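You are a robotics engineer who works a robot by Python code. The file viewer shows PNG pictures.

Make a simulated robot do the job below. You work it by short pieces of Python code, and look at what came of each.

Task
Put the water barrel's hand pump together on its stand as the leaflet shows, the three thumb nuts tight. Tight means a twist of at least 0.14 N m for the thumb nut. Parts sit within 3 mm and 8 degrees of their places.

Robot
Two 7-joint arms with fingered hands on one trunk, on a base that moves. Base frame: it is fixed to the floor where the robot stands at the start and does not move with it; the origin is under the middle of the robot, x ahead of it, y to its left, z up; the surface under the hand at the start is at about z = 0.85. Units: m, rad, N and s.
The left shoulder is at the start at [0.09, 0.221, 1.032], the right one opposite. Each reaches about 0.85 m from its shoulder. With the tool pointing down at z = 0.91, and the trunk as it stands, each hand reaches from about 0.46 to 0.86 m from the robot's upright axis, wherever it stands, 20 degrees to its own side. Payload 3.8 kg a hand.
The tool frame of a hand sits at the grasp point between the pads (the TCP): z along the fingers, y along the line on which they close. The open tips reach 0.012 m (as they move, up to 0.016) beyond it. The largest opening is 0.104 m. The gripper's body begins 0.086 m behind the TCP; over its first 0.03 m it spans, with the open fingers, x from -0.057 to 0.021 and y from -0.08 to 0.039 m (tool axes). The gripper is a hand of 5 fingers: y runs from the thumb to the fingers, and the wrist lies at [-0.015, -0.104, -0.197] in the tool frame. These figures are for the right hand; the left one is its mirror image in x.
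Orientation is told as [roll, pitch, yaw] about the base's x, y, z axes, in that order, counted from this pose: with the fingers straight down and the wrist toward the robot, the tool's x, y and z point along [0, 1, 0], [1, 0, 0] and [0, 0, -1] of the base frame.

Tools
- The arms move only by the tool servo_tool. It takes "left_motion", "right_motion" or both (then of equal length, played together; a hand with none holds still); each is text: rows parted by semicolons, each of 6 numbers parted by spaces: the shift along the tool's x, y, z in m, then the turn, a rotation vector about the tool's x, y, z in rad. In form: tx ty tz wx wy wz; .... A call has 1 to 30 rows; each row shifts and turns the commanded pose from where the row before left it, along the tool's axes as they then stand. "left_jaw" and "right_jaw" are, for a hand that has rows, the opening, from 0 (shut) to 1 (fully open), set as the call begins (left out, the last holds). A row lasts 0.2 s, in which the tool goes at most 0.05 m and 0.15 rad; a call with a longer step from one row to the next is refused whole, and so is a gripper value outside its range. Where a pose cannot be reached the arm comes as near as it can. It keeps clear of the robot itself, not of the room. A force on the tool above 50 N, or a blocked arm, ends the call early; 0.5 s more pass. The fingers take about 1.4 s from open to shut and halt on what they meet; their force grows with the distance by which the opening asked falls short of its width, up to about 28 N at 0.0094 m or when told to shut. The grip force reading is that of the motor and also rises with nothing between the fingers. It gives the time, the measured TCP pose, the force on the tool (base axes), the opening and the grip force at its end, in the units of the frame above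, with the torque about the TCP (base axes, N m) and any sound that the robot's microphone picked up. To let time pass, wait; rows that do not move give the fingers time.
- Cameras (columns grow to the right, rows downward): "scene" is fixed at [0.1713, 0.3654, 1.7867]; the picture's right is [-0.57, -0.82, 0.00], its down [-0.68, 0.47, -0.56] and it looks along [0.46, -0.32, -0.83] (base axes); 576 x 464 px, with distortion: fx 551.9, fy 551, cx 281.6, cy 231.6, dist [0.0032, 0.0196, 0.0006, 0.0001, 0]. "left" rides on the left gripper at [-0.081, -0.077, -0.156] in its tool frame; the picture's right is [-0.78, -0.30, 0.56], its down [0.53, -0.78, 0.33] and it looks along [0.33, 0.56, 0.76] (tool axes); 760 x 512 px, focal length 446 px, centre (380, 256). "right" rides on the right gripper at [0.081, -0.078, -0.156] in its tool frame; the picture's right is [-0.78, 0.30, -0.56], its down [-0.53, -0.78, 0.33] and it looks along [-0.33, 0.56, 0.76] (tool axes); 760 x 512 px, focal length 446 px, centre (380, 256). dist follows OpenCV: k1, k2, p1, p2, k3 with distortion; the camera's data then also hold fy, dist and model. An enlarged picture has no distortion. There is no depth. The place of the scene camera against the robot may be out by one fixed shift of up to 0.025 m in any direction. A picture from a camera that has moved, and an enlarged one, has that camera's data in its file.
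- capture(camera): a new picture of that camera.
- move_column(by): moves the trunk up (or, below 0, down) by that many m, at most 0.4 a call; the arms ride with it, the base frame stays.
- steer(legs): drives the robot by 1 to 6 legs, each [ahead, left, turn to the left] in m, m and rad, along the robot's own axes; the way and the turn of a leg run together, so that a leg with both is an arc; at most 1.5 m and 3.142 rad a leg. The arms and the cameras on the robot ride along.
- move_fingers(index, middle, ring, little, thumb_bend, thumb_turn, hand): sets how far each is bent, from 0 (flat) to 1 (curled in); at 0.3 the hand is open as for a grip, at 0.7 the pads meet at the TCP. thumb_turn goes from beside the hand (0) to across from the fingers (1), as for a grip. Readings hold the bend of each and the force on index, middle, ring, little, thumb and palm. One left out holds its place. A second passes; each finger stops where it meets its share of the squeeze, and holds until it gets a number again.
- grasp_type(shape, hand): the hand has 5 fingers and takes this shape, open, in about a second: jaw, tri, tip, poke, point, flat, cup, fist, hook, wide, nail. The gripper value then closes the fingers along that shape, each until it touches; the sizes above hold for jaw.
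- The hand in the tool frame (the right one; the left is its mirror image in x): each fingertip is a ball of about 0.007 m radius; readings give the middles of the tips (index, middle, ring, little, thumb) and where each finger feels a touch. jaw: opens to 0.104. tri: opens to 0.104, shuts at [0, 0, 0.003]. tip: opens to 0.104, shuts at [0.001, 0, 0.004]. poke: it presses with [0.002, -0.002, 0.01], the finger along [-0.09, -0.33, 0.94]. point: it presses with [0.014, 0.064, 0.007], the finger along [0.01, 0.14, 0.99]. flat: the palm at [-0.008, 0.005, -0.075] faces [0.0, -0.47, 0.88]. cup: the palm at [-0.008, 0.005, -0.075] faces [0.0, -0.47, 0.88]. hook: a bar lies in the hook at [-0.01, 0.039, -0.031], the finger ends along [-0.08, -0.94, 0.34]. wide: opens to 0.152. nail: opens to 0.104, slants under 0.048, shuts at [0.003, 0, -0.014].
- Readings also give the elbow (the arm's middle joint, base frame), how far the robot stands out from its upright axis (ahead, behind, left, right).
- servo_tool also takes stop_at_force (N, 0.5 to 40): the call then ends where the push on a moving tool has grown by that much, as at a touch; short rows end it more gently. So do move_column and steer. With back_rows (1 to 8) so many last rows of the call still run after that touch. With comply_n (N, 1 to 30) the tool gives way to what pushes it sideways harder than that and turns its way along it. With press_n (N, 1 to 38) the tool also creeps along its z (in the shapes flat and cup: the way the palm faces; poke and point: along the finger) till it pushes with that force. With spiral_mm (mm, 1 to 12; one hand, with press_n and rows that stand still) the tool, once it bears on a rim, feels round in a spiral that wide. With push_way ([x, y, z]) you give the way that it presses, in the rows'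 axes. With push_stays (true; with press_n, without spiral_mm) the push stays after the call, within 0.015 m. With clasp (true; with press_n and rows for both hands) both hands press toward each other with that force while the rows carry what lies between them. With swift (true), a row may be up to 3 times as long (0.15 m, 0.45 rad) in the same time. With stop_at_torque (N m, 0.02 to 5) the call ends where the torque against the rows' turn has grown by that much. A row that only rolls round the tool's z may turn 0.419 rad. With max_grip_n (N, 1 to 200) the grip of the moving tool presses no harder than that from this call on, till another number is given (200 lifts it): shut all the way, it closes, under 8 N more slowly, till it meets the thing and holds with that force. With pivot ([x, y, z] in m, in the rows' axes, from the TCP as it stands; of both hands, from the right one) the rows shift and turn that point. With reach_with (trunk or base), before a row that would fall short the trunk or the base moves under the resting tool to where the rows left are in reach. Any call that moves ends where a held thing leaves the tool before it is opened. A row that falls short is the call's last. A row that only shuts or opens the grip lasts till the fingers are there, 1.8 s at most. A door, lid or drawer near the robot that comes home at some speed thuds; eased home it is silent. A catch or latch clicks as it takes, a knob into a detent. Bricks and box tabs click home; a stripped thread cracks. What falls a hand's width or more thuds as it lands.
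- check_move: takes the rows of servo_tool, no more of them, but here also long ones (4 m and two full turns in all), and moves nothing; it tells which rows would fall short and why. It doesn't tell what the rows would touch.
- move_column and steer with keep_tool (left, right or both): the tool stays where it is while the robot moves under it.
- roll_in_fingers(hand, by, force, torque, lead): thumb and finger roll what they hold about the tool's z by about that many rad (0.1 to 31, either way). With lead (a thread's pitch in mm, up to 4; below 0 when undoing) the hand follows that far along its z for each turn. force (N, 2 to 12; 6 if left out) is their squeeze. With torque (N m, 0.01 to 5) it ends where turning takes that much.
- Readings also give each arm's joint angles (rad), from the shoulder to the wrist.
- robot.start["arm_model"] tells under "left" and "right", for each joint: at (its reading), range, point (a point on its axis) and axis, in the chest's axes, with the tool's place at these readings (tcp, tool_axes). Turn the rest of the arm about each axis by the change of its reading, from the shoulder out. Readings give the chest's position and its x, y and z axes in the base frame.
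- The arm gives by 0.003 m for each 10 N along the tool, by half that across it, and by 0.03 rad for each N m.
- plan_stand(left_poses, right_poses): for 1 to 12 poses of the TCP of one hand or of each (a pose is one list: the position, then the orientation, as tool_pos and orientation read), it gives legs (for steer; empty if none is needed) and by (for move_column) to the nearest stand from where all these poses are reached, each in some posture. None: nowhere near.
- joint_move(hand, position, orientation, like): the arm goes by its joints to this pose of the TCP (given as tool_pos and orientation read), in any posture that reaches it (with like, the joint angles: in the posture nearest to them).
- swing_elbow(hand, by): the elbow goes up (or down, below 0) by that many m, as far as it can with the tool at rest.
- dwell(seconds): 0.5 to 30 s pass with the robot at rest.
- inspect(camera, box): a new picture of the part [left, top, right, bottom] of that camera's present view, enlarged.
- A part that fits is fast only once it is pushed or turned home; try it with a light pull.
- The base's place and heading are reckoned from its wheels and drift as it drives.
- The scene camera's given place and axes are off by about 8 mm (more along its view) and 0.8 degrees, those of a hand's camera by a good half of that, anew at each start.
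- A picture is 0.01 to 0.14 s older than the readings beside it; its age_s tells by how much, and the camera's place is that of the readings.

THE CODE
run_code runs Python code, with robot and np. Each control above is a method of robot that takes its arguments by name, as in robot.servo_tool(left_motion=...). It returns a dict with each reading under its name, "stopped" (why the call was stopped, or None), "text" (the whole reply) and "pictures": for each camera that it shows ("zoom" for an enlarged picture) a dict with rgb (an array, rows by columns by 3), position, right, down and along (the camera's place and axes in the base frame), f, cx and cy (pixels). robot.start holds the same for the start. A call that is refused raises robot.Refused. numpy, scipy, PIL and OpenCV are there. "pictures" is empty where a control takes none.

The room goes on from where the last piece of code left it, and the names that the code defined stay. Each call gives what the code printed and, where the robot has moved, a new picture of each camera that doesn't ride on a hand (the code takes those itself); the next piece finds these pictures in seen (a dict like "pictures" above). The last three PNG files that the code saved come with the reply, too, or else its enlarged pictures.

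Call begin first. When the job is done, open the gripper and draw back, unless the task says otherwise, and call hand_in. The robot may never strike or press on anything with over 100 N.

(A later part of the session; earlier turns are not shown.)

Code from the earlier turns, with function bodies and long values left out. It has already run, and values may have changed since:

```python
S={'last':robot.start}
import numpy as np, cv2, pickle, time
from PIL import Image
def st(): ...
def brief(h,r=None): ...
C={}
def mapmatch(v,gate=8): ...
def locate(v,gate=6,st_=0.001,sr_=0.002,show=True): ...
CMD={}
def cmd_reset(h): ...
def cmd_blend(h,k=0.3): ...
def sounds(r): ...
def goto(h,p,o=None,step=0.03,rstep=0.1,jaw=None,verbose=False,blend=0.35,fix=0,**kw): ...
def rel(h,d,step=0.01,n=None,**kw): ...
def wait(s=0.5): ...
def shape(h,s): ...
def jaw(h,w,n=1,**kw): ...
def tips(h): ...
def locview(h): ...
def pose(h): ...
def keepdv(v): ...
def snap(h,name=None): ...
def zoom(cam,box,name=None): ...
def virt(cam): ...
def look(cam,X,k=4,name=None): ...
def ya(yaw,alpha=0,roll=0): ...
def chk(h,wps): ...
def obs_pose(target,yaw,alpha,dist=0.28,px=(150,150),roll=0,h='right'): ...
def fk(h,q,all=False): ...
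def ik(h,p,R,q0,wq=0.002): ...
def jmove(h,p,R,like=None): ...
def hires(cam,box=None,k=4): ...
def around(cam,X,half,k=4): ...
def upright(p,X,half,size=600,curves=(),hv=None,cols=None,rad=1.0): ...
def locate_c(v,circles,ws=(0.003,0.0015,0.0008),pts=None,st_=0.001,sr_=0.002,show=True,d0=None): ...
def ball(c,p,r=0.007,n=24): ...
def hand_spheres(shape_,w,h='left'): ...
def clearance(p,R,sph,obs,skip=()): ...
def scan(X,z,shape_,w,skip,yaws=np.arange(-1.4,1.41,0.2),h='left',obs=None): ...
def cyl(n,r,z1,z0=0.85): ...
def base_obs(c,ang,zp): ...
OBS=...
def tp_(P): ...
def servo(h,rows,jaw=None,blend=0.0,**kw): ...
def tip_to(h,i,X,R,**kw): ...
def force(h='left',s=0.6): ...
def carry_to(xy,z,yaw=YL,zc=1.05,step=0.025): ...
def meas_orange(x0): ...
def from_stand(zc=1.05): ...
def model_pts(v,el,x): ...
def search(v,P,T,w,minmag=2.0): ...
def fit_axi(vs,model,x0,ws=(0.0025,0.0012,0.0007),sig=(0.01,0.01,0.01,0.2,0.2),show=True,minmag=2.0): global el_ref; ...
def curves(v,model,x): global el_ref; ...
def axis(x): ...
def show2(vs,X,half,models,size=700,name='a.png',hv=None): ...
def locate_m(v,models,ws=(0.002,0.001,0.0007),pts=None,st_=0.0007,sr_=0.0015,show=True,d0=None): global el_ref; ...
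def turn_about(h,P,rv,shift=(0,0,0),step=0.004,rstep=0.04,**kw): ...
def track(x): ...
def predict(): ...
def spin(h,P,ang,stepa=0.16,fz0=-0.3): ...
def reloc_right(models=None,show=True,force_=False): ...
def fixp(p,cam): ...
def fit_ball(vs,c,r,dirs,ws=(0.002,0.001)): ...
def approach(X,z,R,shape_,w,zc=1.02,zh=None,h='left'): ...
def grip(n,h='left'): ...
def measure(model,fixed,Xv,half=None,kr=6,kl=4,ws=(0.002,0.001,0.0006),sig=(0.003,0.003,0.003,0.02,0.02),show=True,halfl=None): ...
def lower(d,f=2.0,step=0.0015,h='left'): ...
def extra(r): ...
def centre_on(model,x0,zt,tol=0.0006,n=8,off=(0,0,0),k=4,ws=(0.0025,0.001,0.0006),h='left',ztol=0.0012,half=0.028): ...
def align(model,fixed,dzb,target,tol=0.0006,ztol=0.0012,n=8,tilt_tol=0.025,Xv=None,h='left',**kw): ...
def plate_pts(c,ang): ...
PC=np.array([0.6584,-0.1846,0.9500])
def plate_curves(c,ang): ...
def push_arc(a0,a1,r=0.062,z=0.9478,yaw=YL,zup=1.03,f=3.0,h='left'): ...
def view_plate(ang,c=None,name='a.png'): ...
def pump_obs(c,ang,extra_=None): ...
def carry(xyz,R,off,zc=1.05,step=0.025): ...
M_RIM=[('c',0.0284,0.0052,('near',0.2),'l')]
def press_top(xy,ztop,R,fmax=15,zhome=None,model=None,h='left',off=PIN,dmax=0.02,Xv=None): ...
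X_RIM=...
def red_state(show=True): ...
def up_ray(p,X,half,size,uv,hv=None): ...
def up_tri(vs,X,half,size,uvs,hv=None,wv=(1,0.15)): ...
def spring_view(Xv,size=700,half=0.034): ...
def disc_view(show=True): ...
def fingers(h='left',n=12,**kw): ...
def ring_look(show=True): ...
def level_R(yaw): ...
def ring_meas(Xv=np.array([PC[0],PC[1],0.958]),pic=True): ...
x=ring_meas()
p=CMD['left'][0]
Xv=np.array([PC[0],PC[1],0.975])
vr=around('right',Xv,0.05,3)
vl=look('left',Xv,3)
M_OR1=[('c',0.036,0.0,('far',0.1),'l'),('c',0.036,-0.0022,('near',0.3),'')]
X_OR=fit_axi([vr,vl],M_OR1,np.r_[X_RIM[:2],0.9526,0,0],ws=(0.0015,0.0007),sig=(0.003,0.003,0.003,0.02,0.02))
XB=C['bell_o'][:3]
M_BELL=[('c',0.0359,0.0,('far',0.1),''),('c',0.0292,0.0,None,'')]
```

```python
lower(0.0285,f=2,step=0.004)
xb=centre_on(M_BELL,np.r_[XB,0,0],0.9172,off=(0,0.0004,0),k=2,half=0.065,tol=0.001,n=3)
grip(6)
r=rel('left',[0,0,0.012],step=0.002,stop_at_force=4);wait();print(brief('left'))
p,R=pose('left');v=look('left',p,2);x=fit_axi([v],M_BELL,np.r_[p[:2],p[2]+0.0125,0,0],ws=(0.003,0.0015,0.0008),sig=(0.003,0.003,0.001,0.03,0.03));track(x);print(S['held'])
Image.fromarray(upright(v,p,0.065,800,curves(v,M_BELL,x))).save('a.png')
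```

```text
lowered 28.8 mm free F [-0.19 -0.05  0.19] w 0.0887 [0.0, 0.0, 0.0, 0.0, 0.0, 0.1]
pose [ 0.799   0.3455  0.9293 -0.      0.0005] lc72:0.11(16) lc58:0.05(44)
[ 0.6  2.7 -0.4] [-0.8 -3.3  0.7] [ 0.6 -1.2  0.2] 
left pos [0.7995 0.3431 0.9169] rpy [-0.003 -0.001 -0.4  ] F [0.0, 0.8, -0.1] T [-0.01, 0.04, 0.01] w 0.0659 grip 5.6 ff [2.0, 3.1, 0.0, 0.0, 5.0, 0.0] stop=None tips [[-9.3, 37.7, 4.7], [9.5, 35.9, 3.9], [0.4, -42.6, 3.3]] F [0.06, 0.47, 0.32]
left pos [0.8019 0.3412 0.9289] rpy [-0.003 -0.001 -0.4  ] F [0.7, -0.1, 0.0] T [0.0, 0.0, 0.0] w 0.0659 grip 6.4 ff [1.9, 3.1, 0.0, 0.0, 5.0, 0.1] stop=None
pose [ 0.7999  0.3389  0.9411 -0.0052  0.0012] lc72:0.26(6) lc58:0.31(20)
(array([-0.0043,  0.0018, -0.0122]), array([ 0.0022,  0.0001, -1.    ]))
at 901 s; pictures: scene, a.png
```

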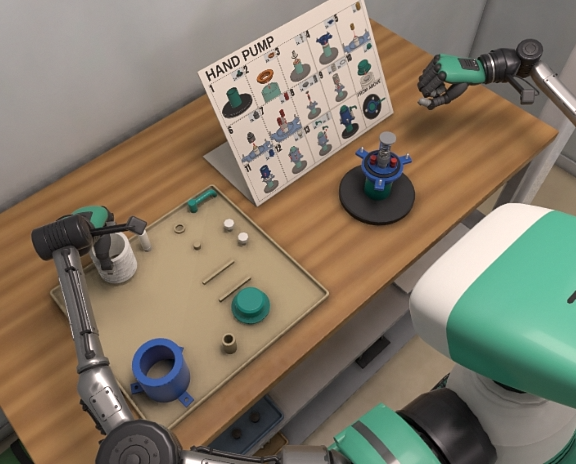

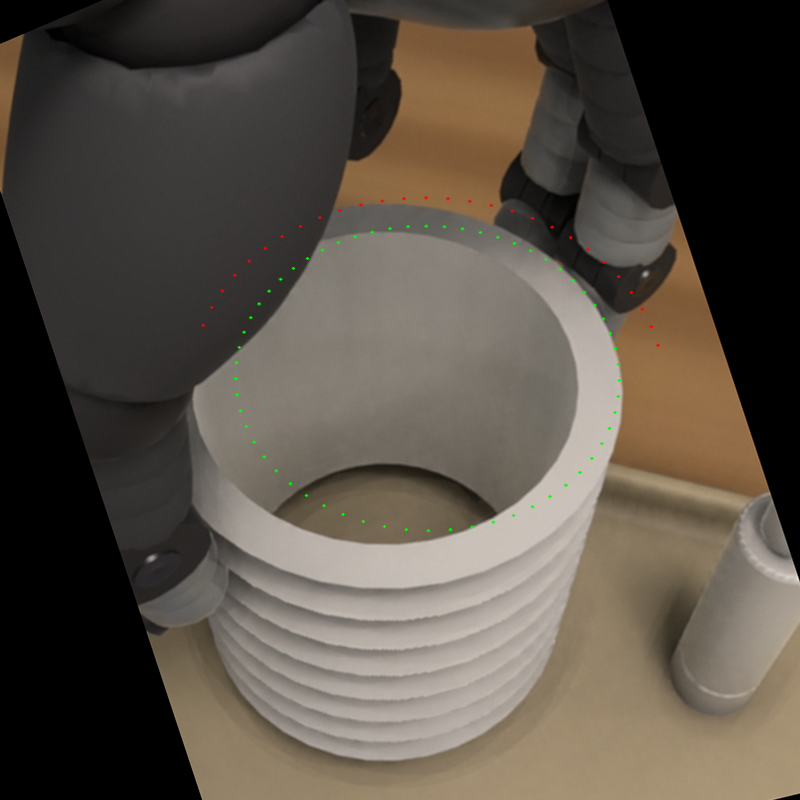

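```python
x=fit_axi([v],M_BELL,np.r_[p+R@[0.0005,-0.003,-0.0122],0,0],ws=(0.002,0.001,0.0007),sig=(0.003,0.003,0.001,0.03,0.03));track(x);print(S['held'])
OBS.pop('bellows')
rel('left',[0,0,0.03],step=0.008)
RB=ya(-0.6);offb=S['held'][0]
r=carry([PC[0],PC[1],1.027+0.074+0.012],RB,offb,zc=1.125)
Xv=np.array([PC[0],PC[1],1.045]);reloc_right();vr=around('right',Xv,0.05,3);vl=look('left',Xv+[0,0,0.035],2)
x=predict();M_BELL2=M_BELL[:0]+[('c',0.0359,0.0,('far',0.1),'l'),('c',0.0292,0.0,None,'l'),('c',0.0355,-0.0735,('near',0.1),'')]
x=fit_axi([vr,vl],M_BELL2,x,ws=(0.003,0.0015,0.0008),sig=(0.003,0.003,0.003,0.03,0.03))
show2([vr,vl],Xv+[0,0,0.02],0.07,[(M_BELL2,x)],900)
```

```text
pose [ 0.7956  0.3439  0.941   0.0143 -0.0082] lc72:0.05(16) lc58:0.03(48)
(array([-0.0013, -0.0041, -0.0121]), array([-0.0193, -0.001 , -0.9998]))
left pos [ 0.6633 -0.1871  1.1002] rpy [-0.001 -0.003 -0.598] F [0.3, -0.4, -1.1] T [0.0, 0.02, -0.02] w 0.0650 grip 5.8 ff [2.3, 2.6, 0.0, 0.0, 4.8, 0.0] stop=None
pose [ 0.6596 -0.1858  1.1133 -0.0015  0.0034] rc71:0.09(12) lc72:0.25(16) lc58:0.08(40) lc71:0.10(26)
at 913 s; pictures: scene, a.png
```

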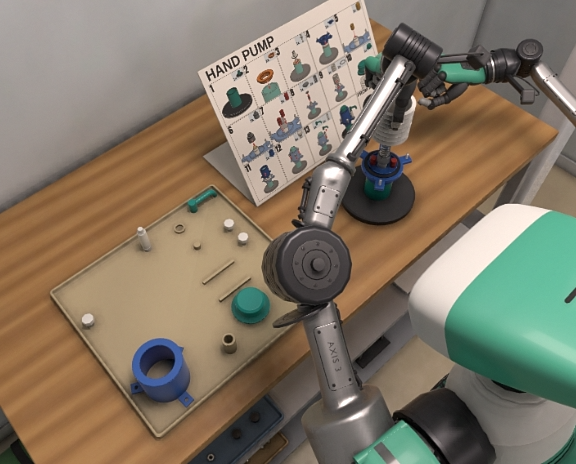

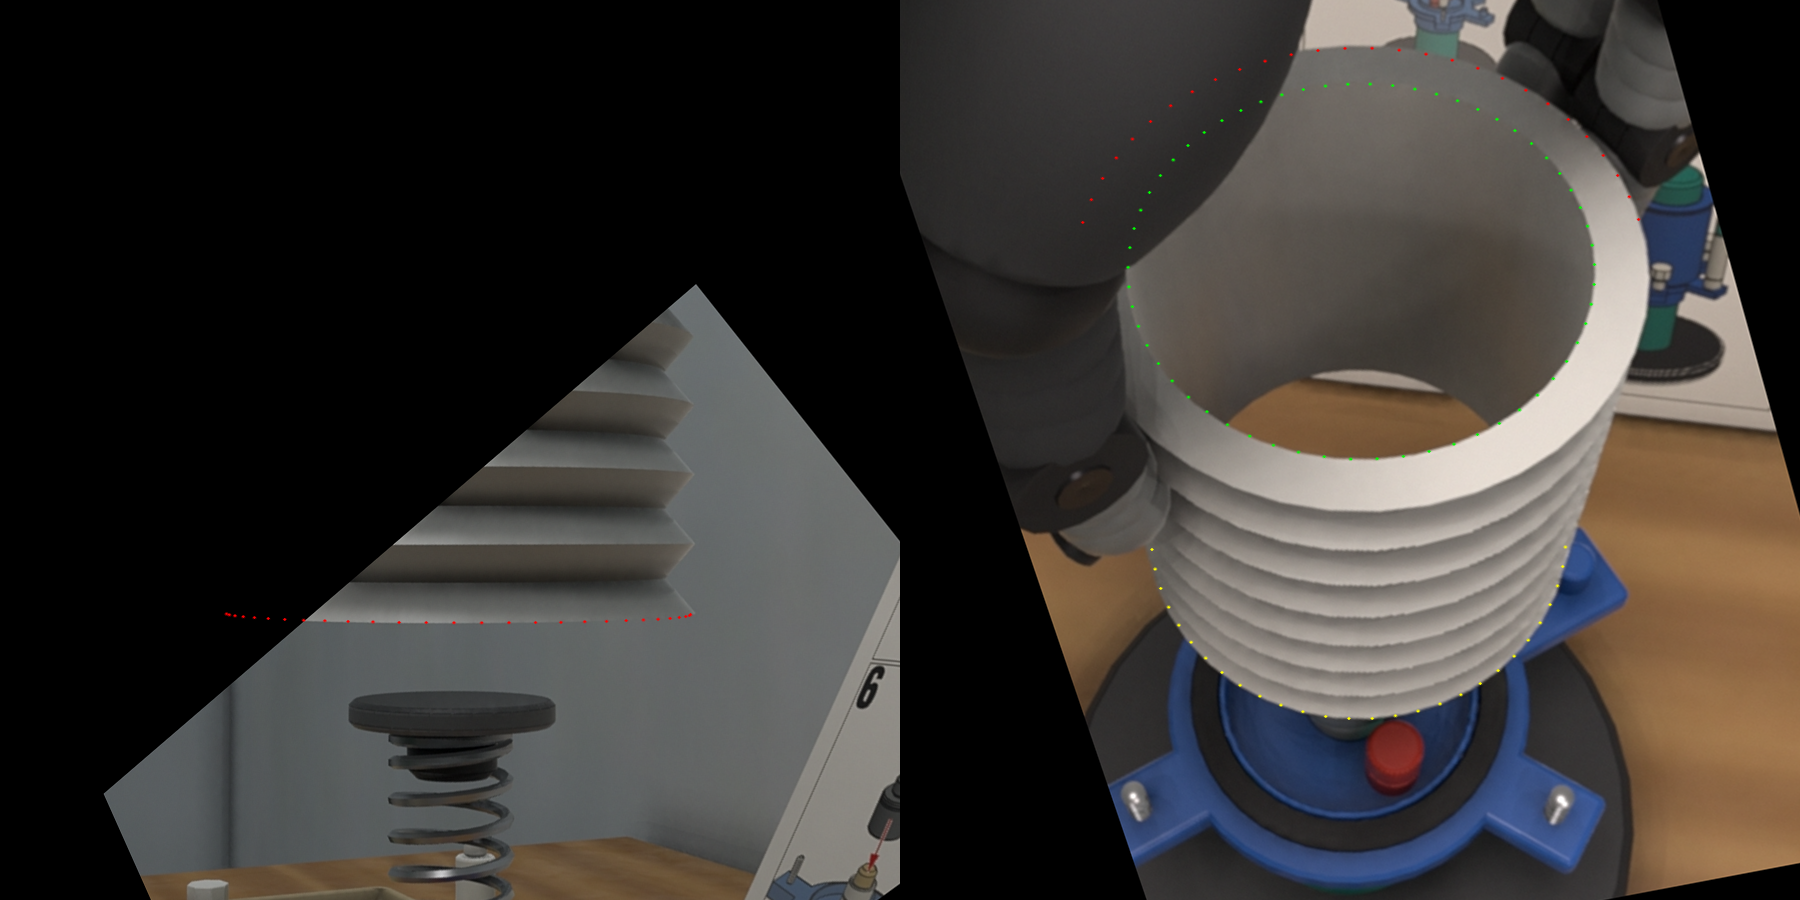

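```python
track(x);b=x[:3]-axis(x)*0.0735
r=rel('left',np.r_[X_RIM[:2],0.974]-b,step=0.005,stop_at_force=2);wait();print(brief('left'))
M_BELL2=[('c',0.0359,0.0,('far',0.1),'l'),('c',0.0292,0.0,None,'l'),('c',0.0357,-0.0735,('near',0.0),''),('c',0.0357,0.0,('near',0.3),'r')]
M_PL=[('c',0.0408,-0.0072,('near',0.55),'l'),('c',0.0284,0.0052,('near',0.6),'l')]
def bell_meas(pic=True,loc=True):
    Xv=np.array([PC[0],PC[1],0.975]);reloc_right(show=False);vr=around('right',Xv,0.05,3);vl=look('left',Xv+[0,0,0.012],2)
    vl['dv']=np.zeros(6)
    if loc: locate_m(vl,[(M_GK,X_OR)],show=pic,ws=(0.0015,0.0008))
    x=fit_axi([vr,vl],M_BELL2,predict(),ws=(0.002,0.001,0.0007),sig=(0.003,0.003,0.003,0.02,0.02),show=pic);track(x);b=x[:3]-axis(x)*0.0735
    print('bottom - rim mm',np.round((b-X_RIM[:3])*1000,1),'tilt',np.round(x[3:],3));S['v']=[vr,vl]
    if pic: show2([vr,vl],Xv+[0,0,0.01],0.065,[(M_BELL2,x),(M_GK,X_OR),(M_RIM,X_RIM)],900)
    return x,b
M_GK=[('c',0.036,-0.0022,('near',0.2),'')]
X_OR=np.array([0.6593,-0.1848,0.9524,0,0])
x,b=bell_meas(loc=False)
print(fit_axi(S['v'],M_GK,X_OR,ws=(0.0015,0.0007),sig=(0.003,0.003,0.0005,0.003,0.003)))
```

```text
left pos [ 0.6633 -0.1876  1.0359] rpy [-0.001 -0.003 -0.598] F [0.0, -0.3, -0.5] T [-0.02, 0.01, 0.01] w 0.0647 grip 5.6 ff [2.1, 3.0, 0.0, 0.0, 4.9, 0.0] stop=None
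pose [ 0.6593 -0.1851  1.0484 -0.0174  0.0137] rc71:0.12(27) rc71:0.22(1) lc72:0.05(16) lc58:0.05(48) lc71:0.18(28)
bottom - rim mm [-0.2 -1.6 24.9] tilt [-0.017  0.014]
pose [ 0.6588 -0.1848  0.9528  0.0001  0.0004] rc72:0.05(22) lc72:0.07(25)
[ 0.6588 -0.1848  0.9528  0.0001  0.0004]
at 917 s; pictures: scene, a.png
```

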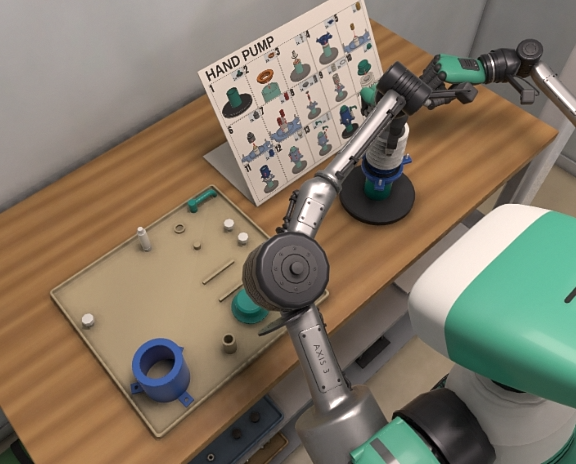

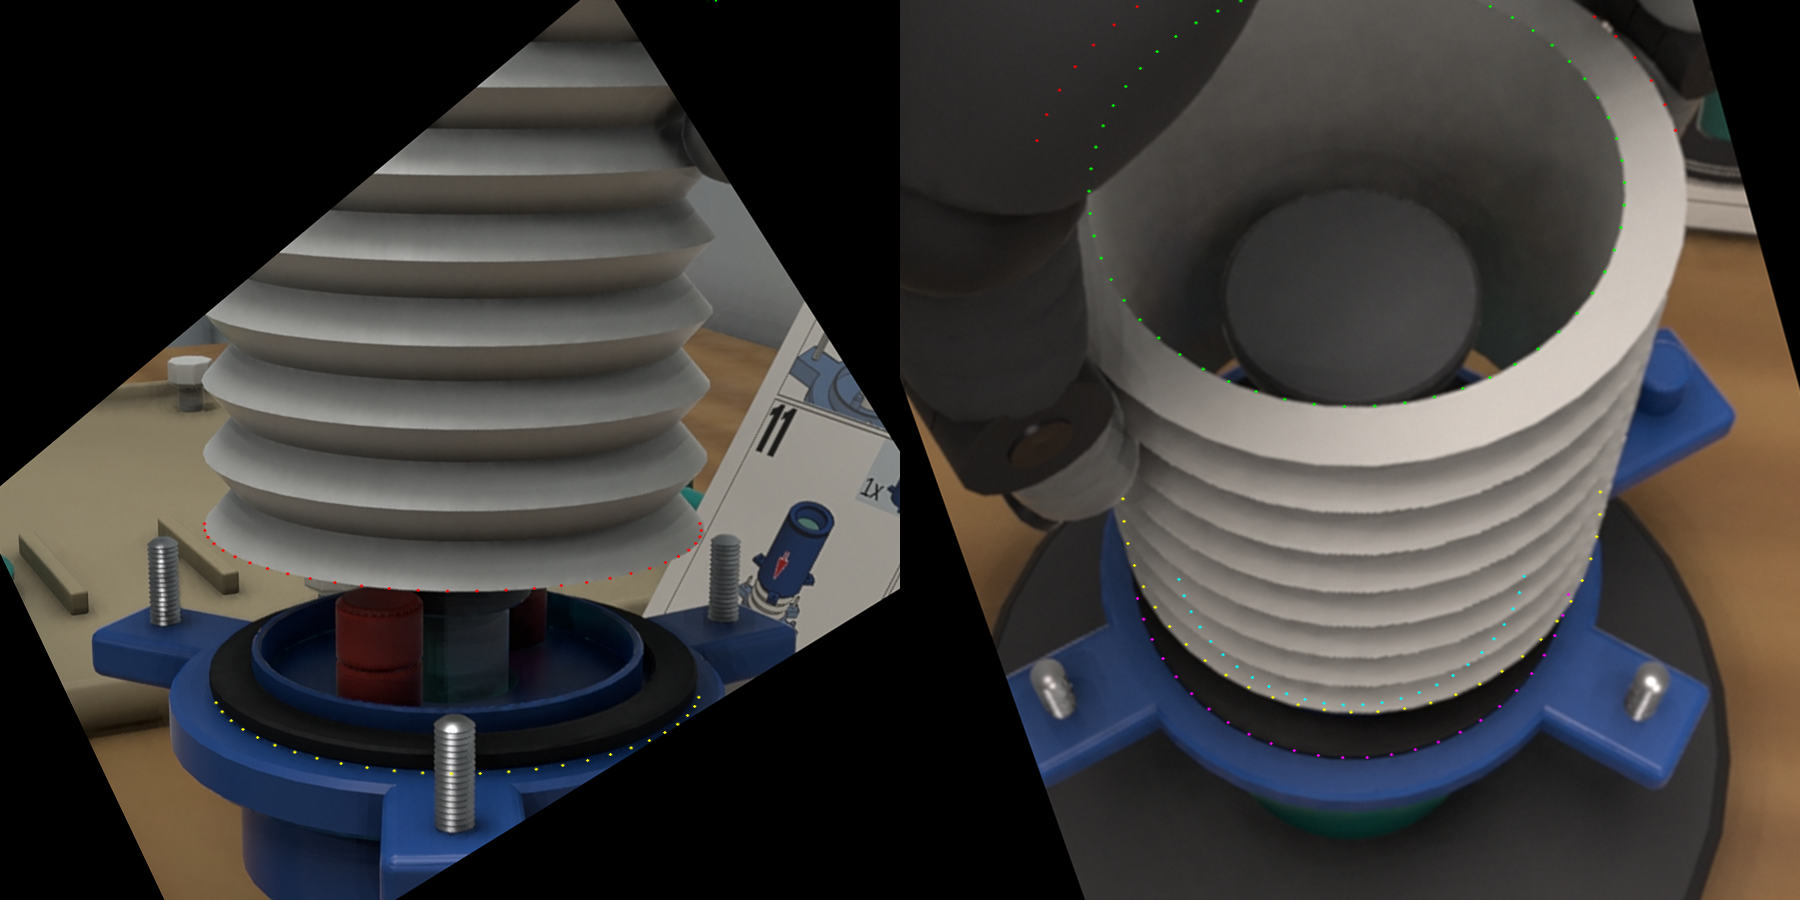

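```python
X_OR=np.array([0.6589,-0.1848,0.9528,0,0]);TG=np.array([0.6583,-0.1847,0.959])
turn_about('left',b,[-x[3]*0.9,-x[4]*0.9,0],(TG-b)*[1,1,0],step=0.003)
rel('left',[0,0,TG[2]-b[2]],step=0.004,stop_at_force=2);wait()
def servo_to(meas,TG,tol=0.0005,n=7,ztol=0.0015):
    G=[]
    for it in range(n):
        x,b=meas(pic=False);e=TG-b
        if (np.linalg.norm(e[:2])<tol and abs(e[2])<ztol) or it==n-1: break
        G.append(CMD['left'][0]+e);w=0.7**np.arange(len(G))[::-1];g=(np.array(G)*w[:,None]).sum(0)/w.sum()
        d=g-CMD['left'][0];m=np.linalg.norm(d)
        if m<0.0008: d=d+e/np.linalg.norm(e)*(0.0008-m)
        rel('left',d,step=0.003);wait()
    return meas()
x,b=servo_to(bell_meas,TG)
```

```text
bottom - rim mm [0.3 0.3 8.1] tilt [ 0.009 -0.004]
left dv [-0.3  0.9 -0.3 -1.  -0.2  0.2] res 0.07(23)
pose [ 0.6584 -0.1851  1.0316  0.009  -0.0038] rc71:0.15(27) rc71:0.05(12) lc72:0.06(16) lc58:0.04(48) lc71:0.05(28)
bottom - rim mm [0.3 0.3 8.1] tilt [ 0.009 -0.004]
at 919 s; pictures: scene, a.png
```

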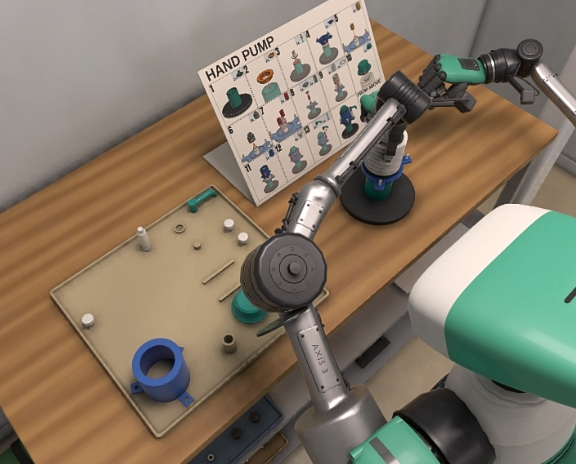

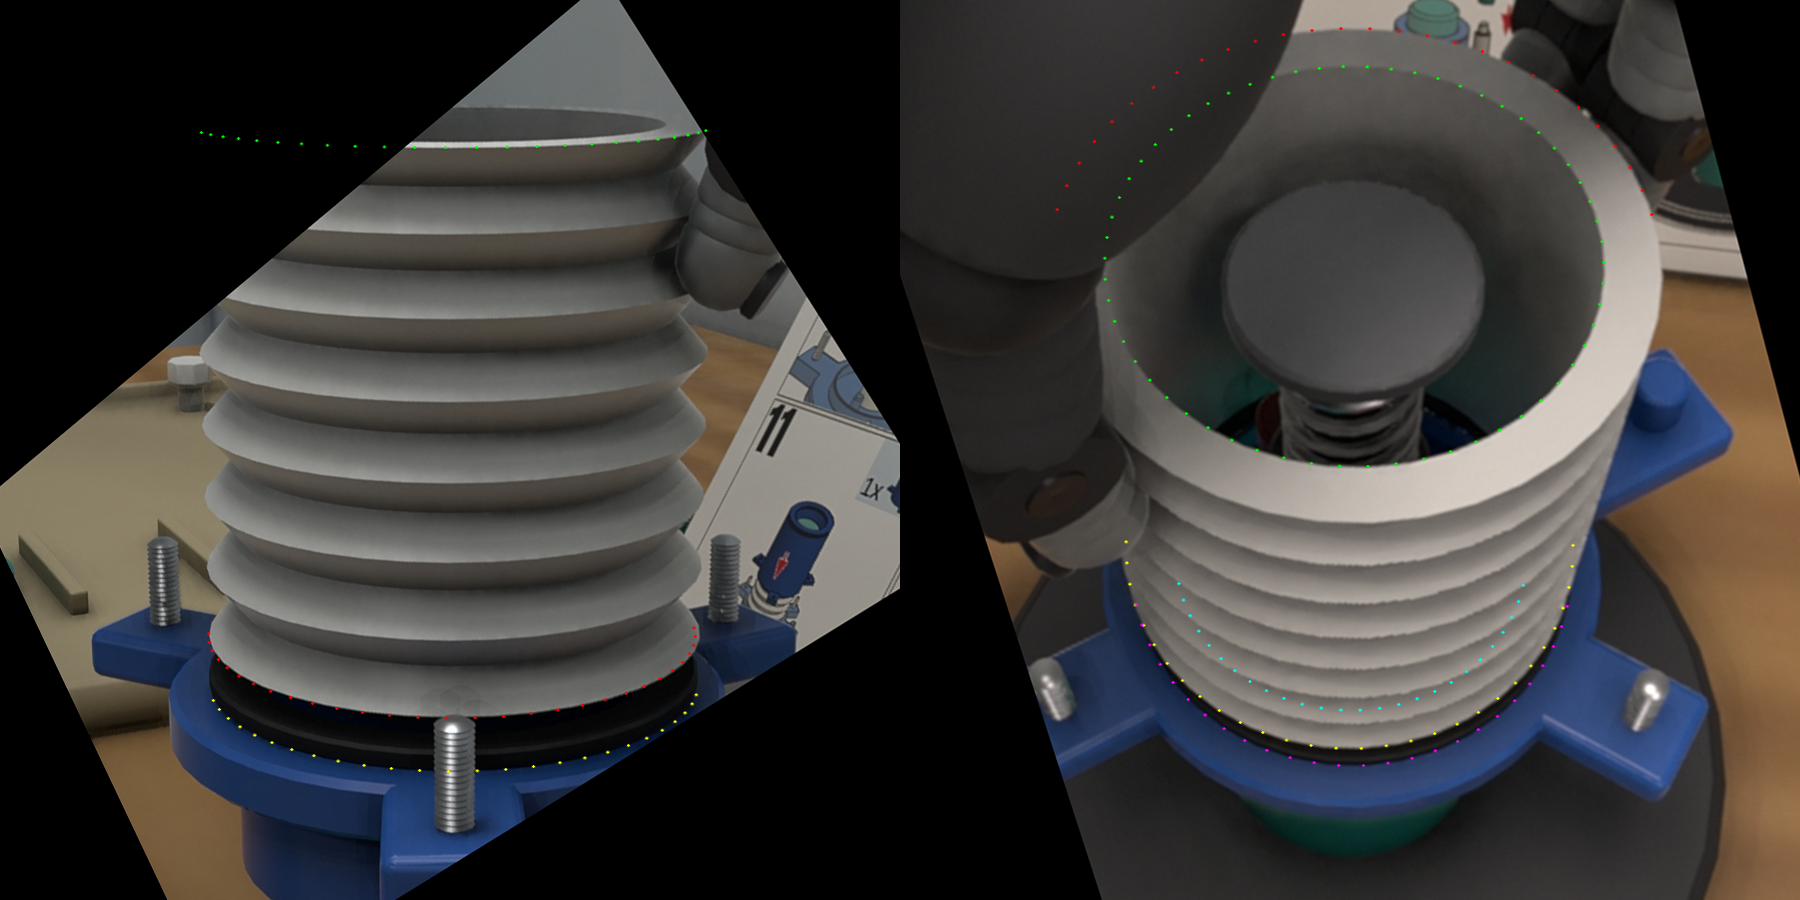

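```python
r=rel('left',[-0.0003,0,-0.0062],step=0.001,stop_at_force=1.5);print(r['stopped'],force(),brief('left'));x,b=bell_meas()
```

```text
None [-0.15 -0.09 -0.22] left pos [ 0.6634 -0.1865  1.0142] rpy [ 0.016 -0.003 -0.6  ] F [0.3, -0.2, -0.9] T [0.02, -0.01, 0.0] w 0.0644 grip 6.1 ff [2.1, 3.2, 0.1, 0.0, 4.9, 0.0] stop=None
left dv [ 0.2 -0.4  0.3  0.5  0.1 -0.1] res 0.09(26)
pose [ 0.6577 -0.1852  1.0272  0.0022  0.0018] rc71:0.35(19) rc71:0.03(15) lc72:0.10(16) lc58:0.04(48) lc71:0.07(27)
bottom - rim mm [-0.9 -0.2  3.7] tilt [0.002 0.002]
at 921 s; pictures: scene, a.png
```

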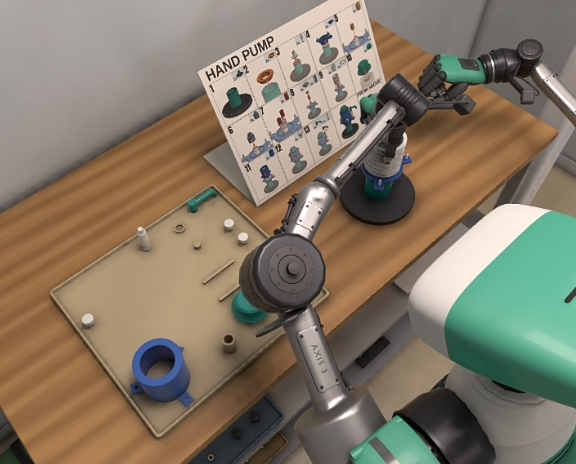

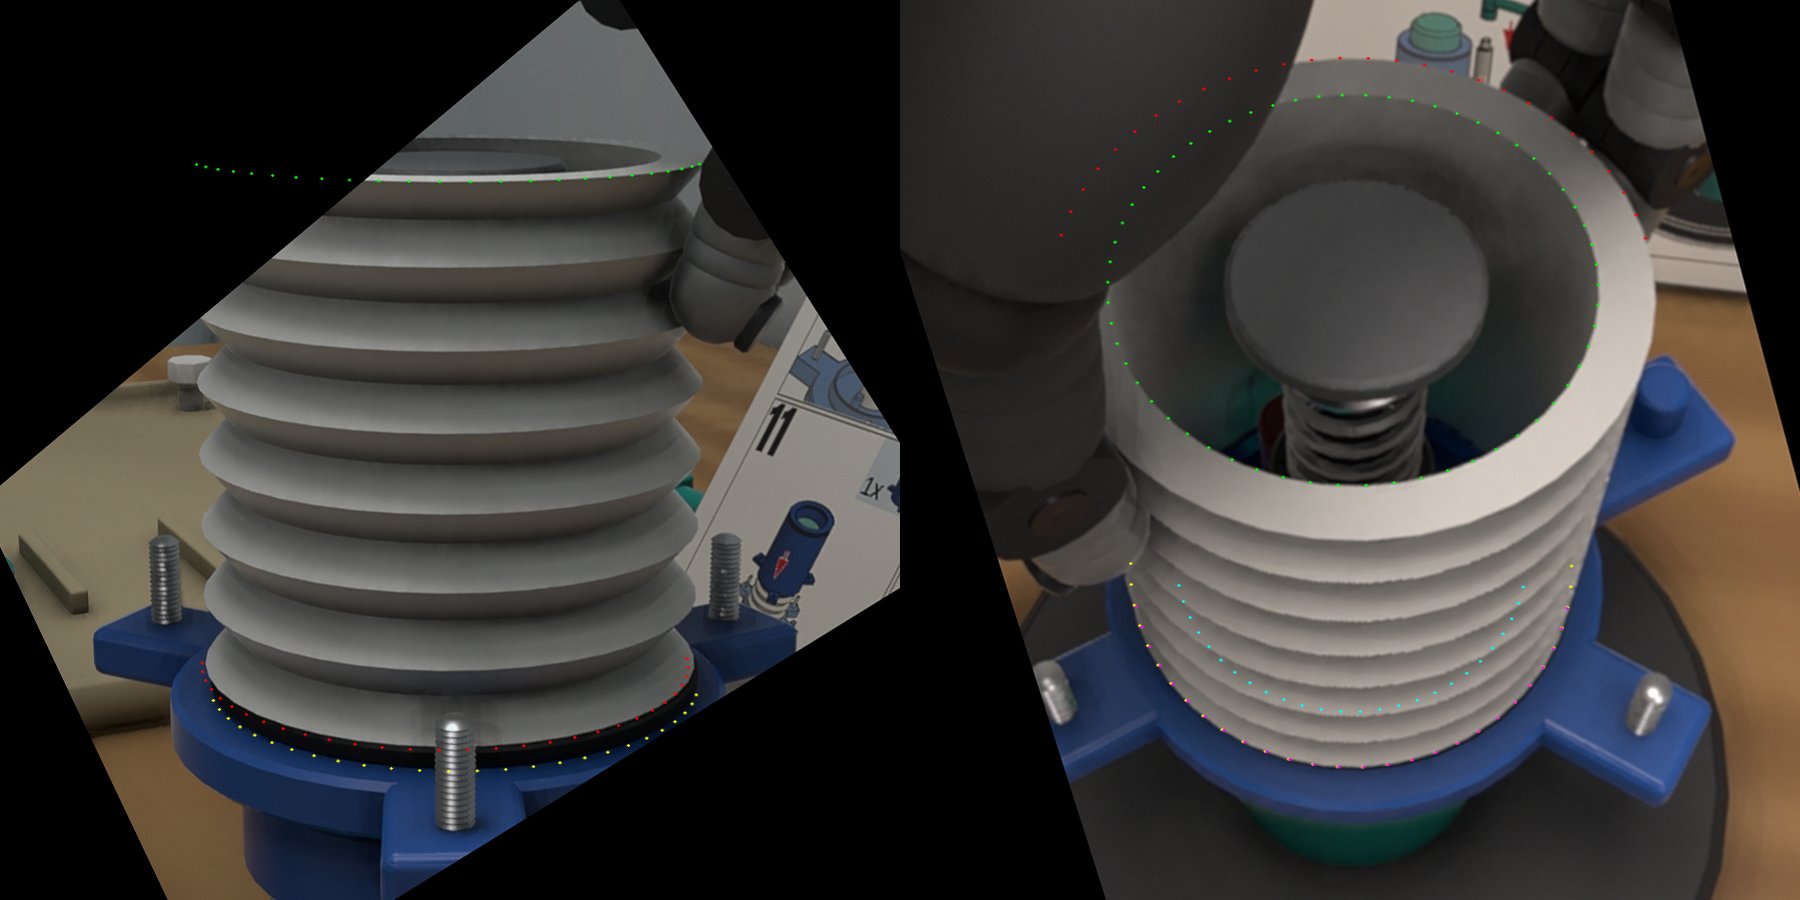

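```python
r=rel('left',[0.0002,0,-0.0022],step=0.001,stop_at_force=1.5);print(r['stopped'],force(),brief('left'));x,b=bell_meas(pic=False)
jaw('left',0.088);wait(1.0);print(brief('left'))
rel('left',[0,0,0.035],step=0.006);wait()
S['held']=(pose('left')[1].T@(np.r_[X_RIM[:2],1.0262]-pose('left')[0]),pose('left')[1].T@np.array([0,0,1.]))
X_BELL,b=bell_meas()
```

```text
stopped in row 3 (left hand): the force on the tool changed by as much as was asked; the commanded pose now lies on the row's line, as far along as the tool got [-0.1   0.02  1.04] left pos [ 0.6621 -0.1852  1.0138] rpy [ 0.016 -0.003 -0.6  ] F [0.3, -0.8, 1.9] T [0.03, -0.05, 0.01] w 0.0643 grip 5.4 ff [2.3, 3.3, 0.1, 0.0, 4.9, 0.0] stop=None
bottom - rim mm [-0.9 -0.4  3.6] tilt [-0.003  0.003]
left pos [ 0.662  -0.185   1.0133] rpy [ 0.016 -0.003 -0.6  ] F [-0.3, -0.2, -0.7] T [-0.01, 0.0, 0.0] w 0.0882 grip 0.1 ff [0.0, 0.1, 0.1, 0.0, 0.1, 0.0] stop=None
left dv [-0.3 -0.   0.3  0.1 -0.5  0.1] res 0.09(26)
pose [ 0.6578 -0.185   1.0271 -0.0013  0.0006] rc71:0.10(30) rc71:0.43(15) lc72:0.21(27) lc58:0.09(60) lc71:0.11(28)
bottom - rim mm [-0.7 -0.4  3.6] tilt [-0.001  0.001]
at 927 s; pictures: scene, a.png
```

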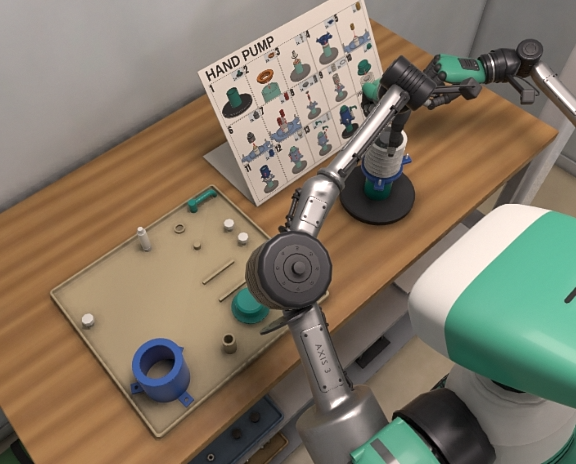

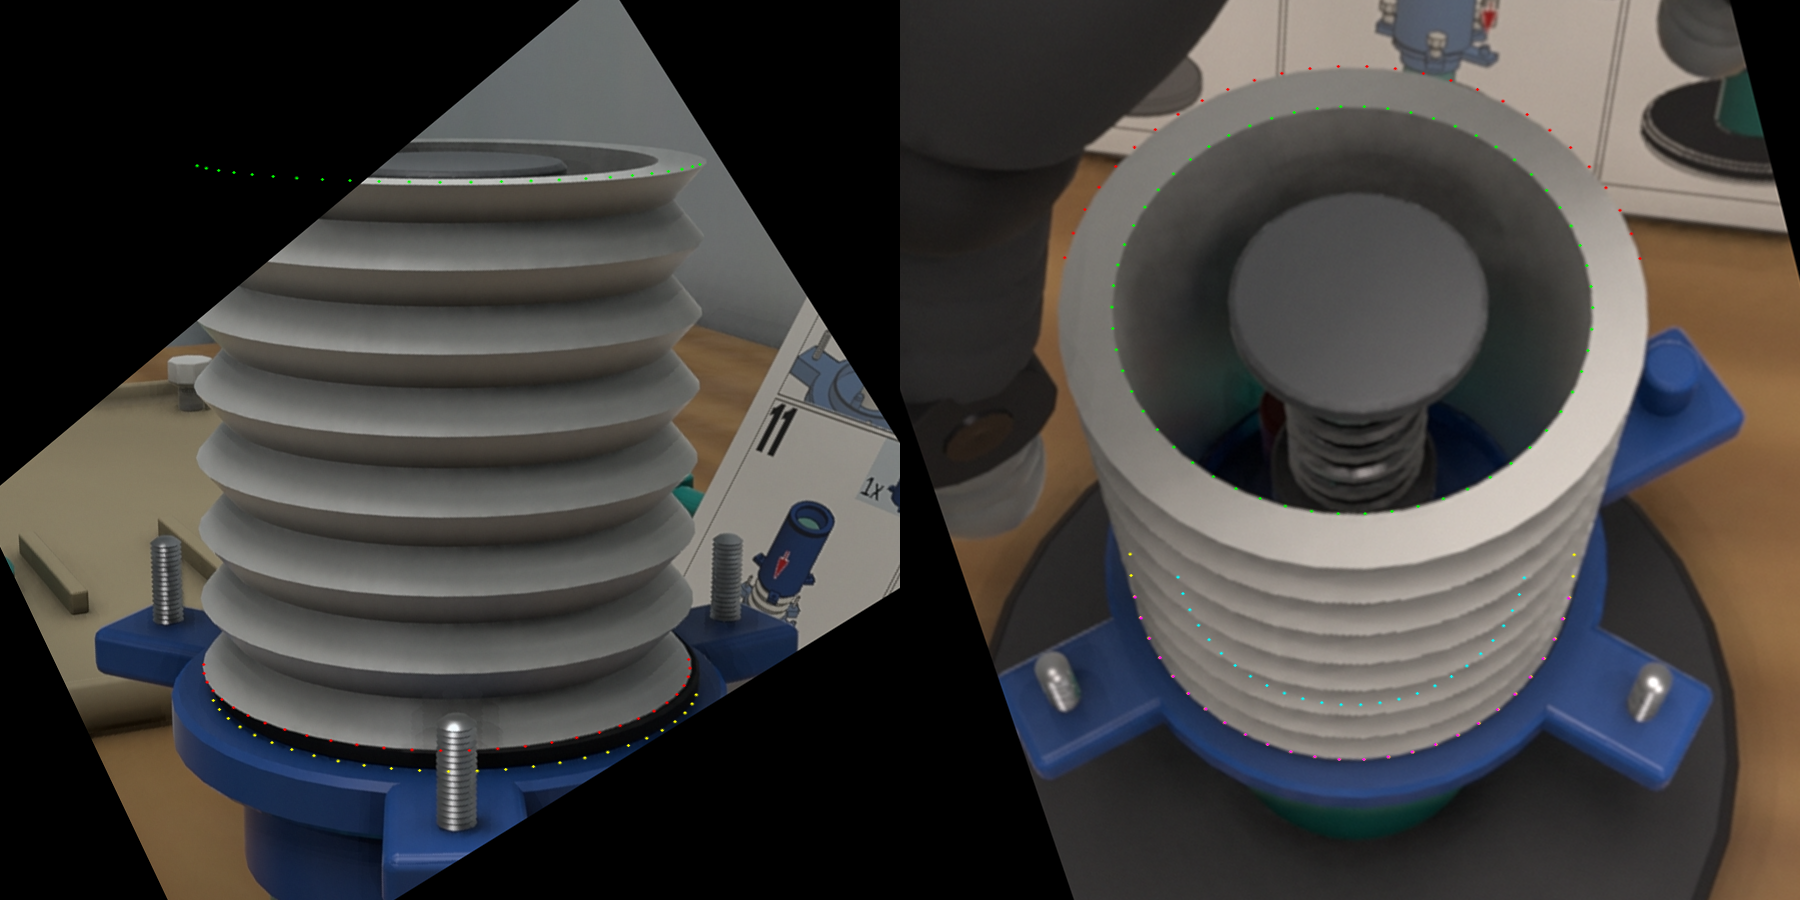

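```python
from_stand(1.10)
rel('right',[0,0,0.035],step=0.012);wait()
XP=np.array([0.5826,0.1766,0.8942])
scan(XP,0.885,'tri',0.070,('push',),yaws=np.arange(-1.2,0.5,0.2))
print(chk('left',[([XP[0],XP[1],1.0],ya(-0.6)),([XP[0],XP[1],0.885],ya(-0.6))]))
approach(XP,0.912,ya(-0.6),'tri',0.070,zc=1.02,zh=0.935)
v=look('left',XP-[0,0,0.015],2)
M_PUSH=[('c',0.0358,-0.0296,('far',-0.3),''),('c',0.0233,0.0004,None,''),('s',0.027,-0.024,-0.006,'')]
xp=fit_axi([v],M_PUSH,np.r_[XP,0,0],sig=(0.004,0.004,0.0003,0.001,0.001))
Image.fromarray(upright(v,XP-[0,0,0.012],0.06,800,curves(v,M_PUSH,xp))).save('a.png')
```

```text
yaw -1.2 holder 16 rim 61 nutB 89 | yaw -1.0 holder 14 rim 53 nutB 84 | yaw -0.8 holder 16 rim 46 nutB 81 | yaw -0.6 holder 23 rim 40 nutB 80 | yaw -0.4 holder 31 rim 36 nutB 80 | yaw -0.2 rim 33 holder 41 nutB 80 | yaw -0.0 rim 31 holder 48 nutB 82 | yaw 0.2 rim 30 holder 43 nutB 87 | yaw 0.4 rim 32 holder 39 nutB 94 | 
every row is in reach
left pos [0.5847 0.1743 0.9126] rpy [ 0.007  0.004 -0.601] F [0.0, 0.4, 0.4] T [-0.01, -0.02, 0.0] w 0.0717 grip 0.0 ff [0.0, 0.0, 0.0, 0.0, 0.1, 0.0] stop=None
pose [ 0.5824  0.1759  0.8939  0.0001 -0.    ] lc72:0.16(18) lc47:0.20(37) ls54:0.07(28)
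at 941 s; pictures: scene, a.png
```

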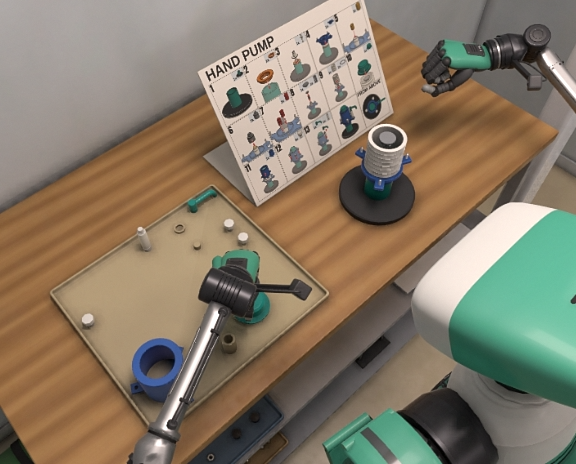

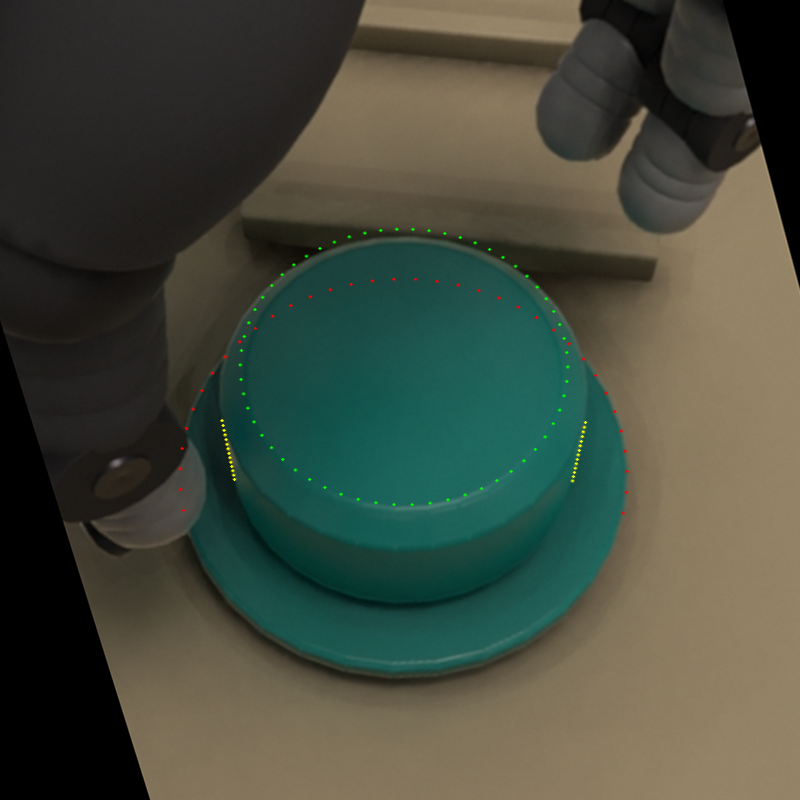

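```python
M_PUSH=[('c',0.027,-0.0296,('near',0.3),''),('c',0.027,-0.0052,('near',0.3),'l'),('c',0.0358,-0.0315,('near',0.0),'l'),('s',0.027,-0.024,-0.007,'')]
lower(0.02,f=2,step=0.004)
xp=centre_on(M_PUSH,np.r_[XP,0,0],0.8855,off=(0,0.0005,0),k=2,half=0.06,tol=0.001,n=4)
grip(6)
r=rel('left',[0,0,0.014],step=0.002,stop_at_force=4);wait();print(brief('left'))
p,R=pose('left');T=np.array(st()['left_fingertips']);oy=(T[4,1]+(T[0,1]+T[1,1])/2+0.001)/2
v=look('left',p,2);x=fit_axi([v],M_PUSH,np.r_[p+R@[0,oy,-0.0087],0,0],ws=(0.003,0.0015,0.0008),sig=(0.003,0.003,0.001,0.03,0.03));track(x);print(S['held'])
Image.fromarray(upright(v,p,0.06,800,curves(v,M_PUSH,x))).save('a.png')
```

```text
lowered 21.8 mm free F [-0.07 -0.07  0.32] w 0.0717 [0.0, 0.1, 0.0, 0.0, 0.0, 0.1]
pose [ 0.5819  0.1774  0.894   0.0001 -0.0002] lc54:0.19(5) lc54:0.20(22) lc72:0.08(23) ls54:0.16(28)
[-2.3 -0.  -5.3] [ 0.7  1.2 -0.4] [-0.   0.8 -0.9] 
left pos [0.5835 0.1754 0.8865] rpy [ 0.007  0.004 -0.601] F [-0.6, -0.9, 0.3] T [0.03, -0.04, -0.01] w 0.0461 grip 5.6 ff [2.4, 3.6, 0.0, 0.1, 6.1, 0.0] stop=None tips [[-9.1, 28.1, 3.6], [9.2, 28.7, 3.8], [-1.2, -35.2, 3.1]] F [0.1, -0.4, 0.06]
left pos [0.5832 0.1744 0.9   ] rpy [ 0.007  0.004 -0.601] F [-0.1, -0.2, -0.5] T [0.01, 0.01, 0.0] w 0.0459 grip 6.4 ff [2.6, 3.4, 0.1, 0.0, 6.0, 0.0] stop=None
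pose [ 0.58    0.1778  0.9085 -0.0085 -0.0429] lc54:0.30(17) lc54:0.07(23) lc72:0.23(22) ls54:0.05(16)
(array([ 0.0006, -0.0023, -0.0085]), array([-0.0101, -0.0442, -0.999 ]))
at 951 s; pictures: scene, a.png
```

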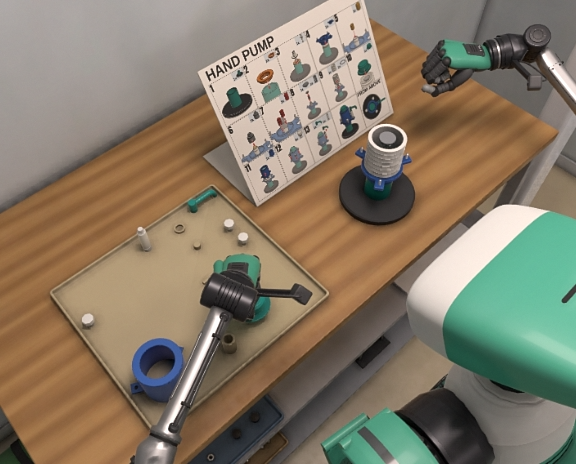

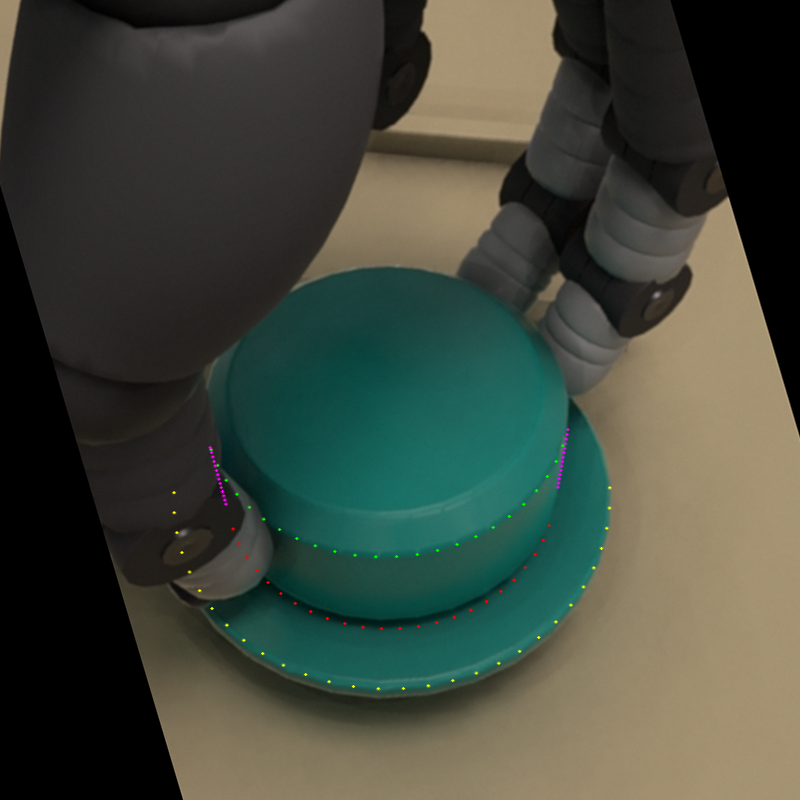

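```python
OBS.pop('push');rel('left',[0,0,0.03],step=0.008)
p=CMD['left'][0];goto('left',[p[0],p[1],1.09],step=0.025)
r=carry([X_BELL[0],X_BELL[1],1.078],ya(-0.6),S['held'][0],zc=1.10)
Xv=np.array([PC[0],PC[1],1.045]);reloc_right();vr=around('right',Xv,0.05,3);vl=look('left',Xv+[0,0,0.005],2)
x=predict()
show2([vr,vl],Xv,0.055,[(M_PUSH,x),(M_BELL2,X_BELL)],900)
```

```text
left pos [ 0.6594 -0.1887  1.0699] rpy [-0.004 -0.003 -0.602] F [-0.1, 0.0, 0.1] T [-0.01, -0.01, 0.01] w 0.0450 grip 5.7 ff [2.4, 4.2, 0.0, 0.1, 6.3, 0.0] stop=None
right dv [ 0.9 -0.9 -0.8  1.   0.8  0. ] res 0.04(22)
at 962 s; pictures: scene, a.png
```

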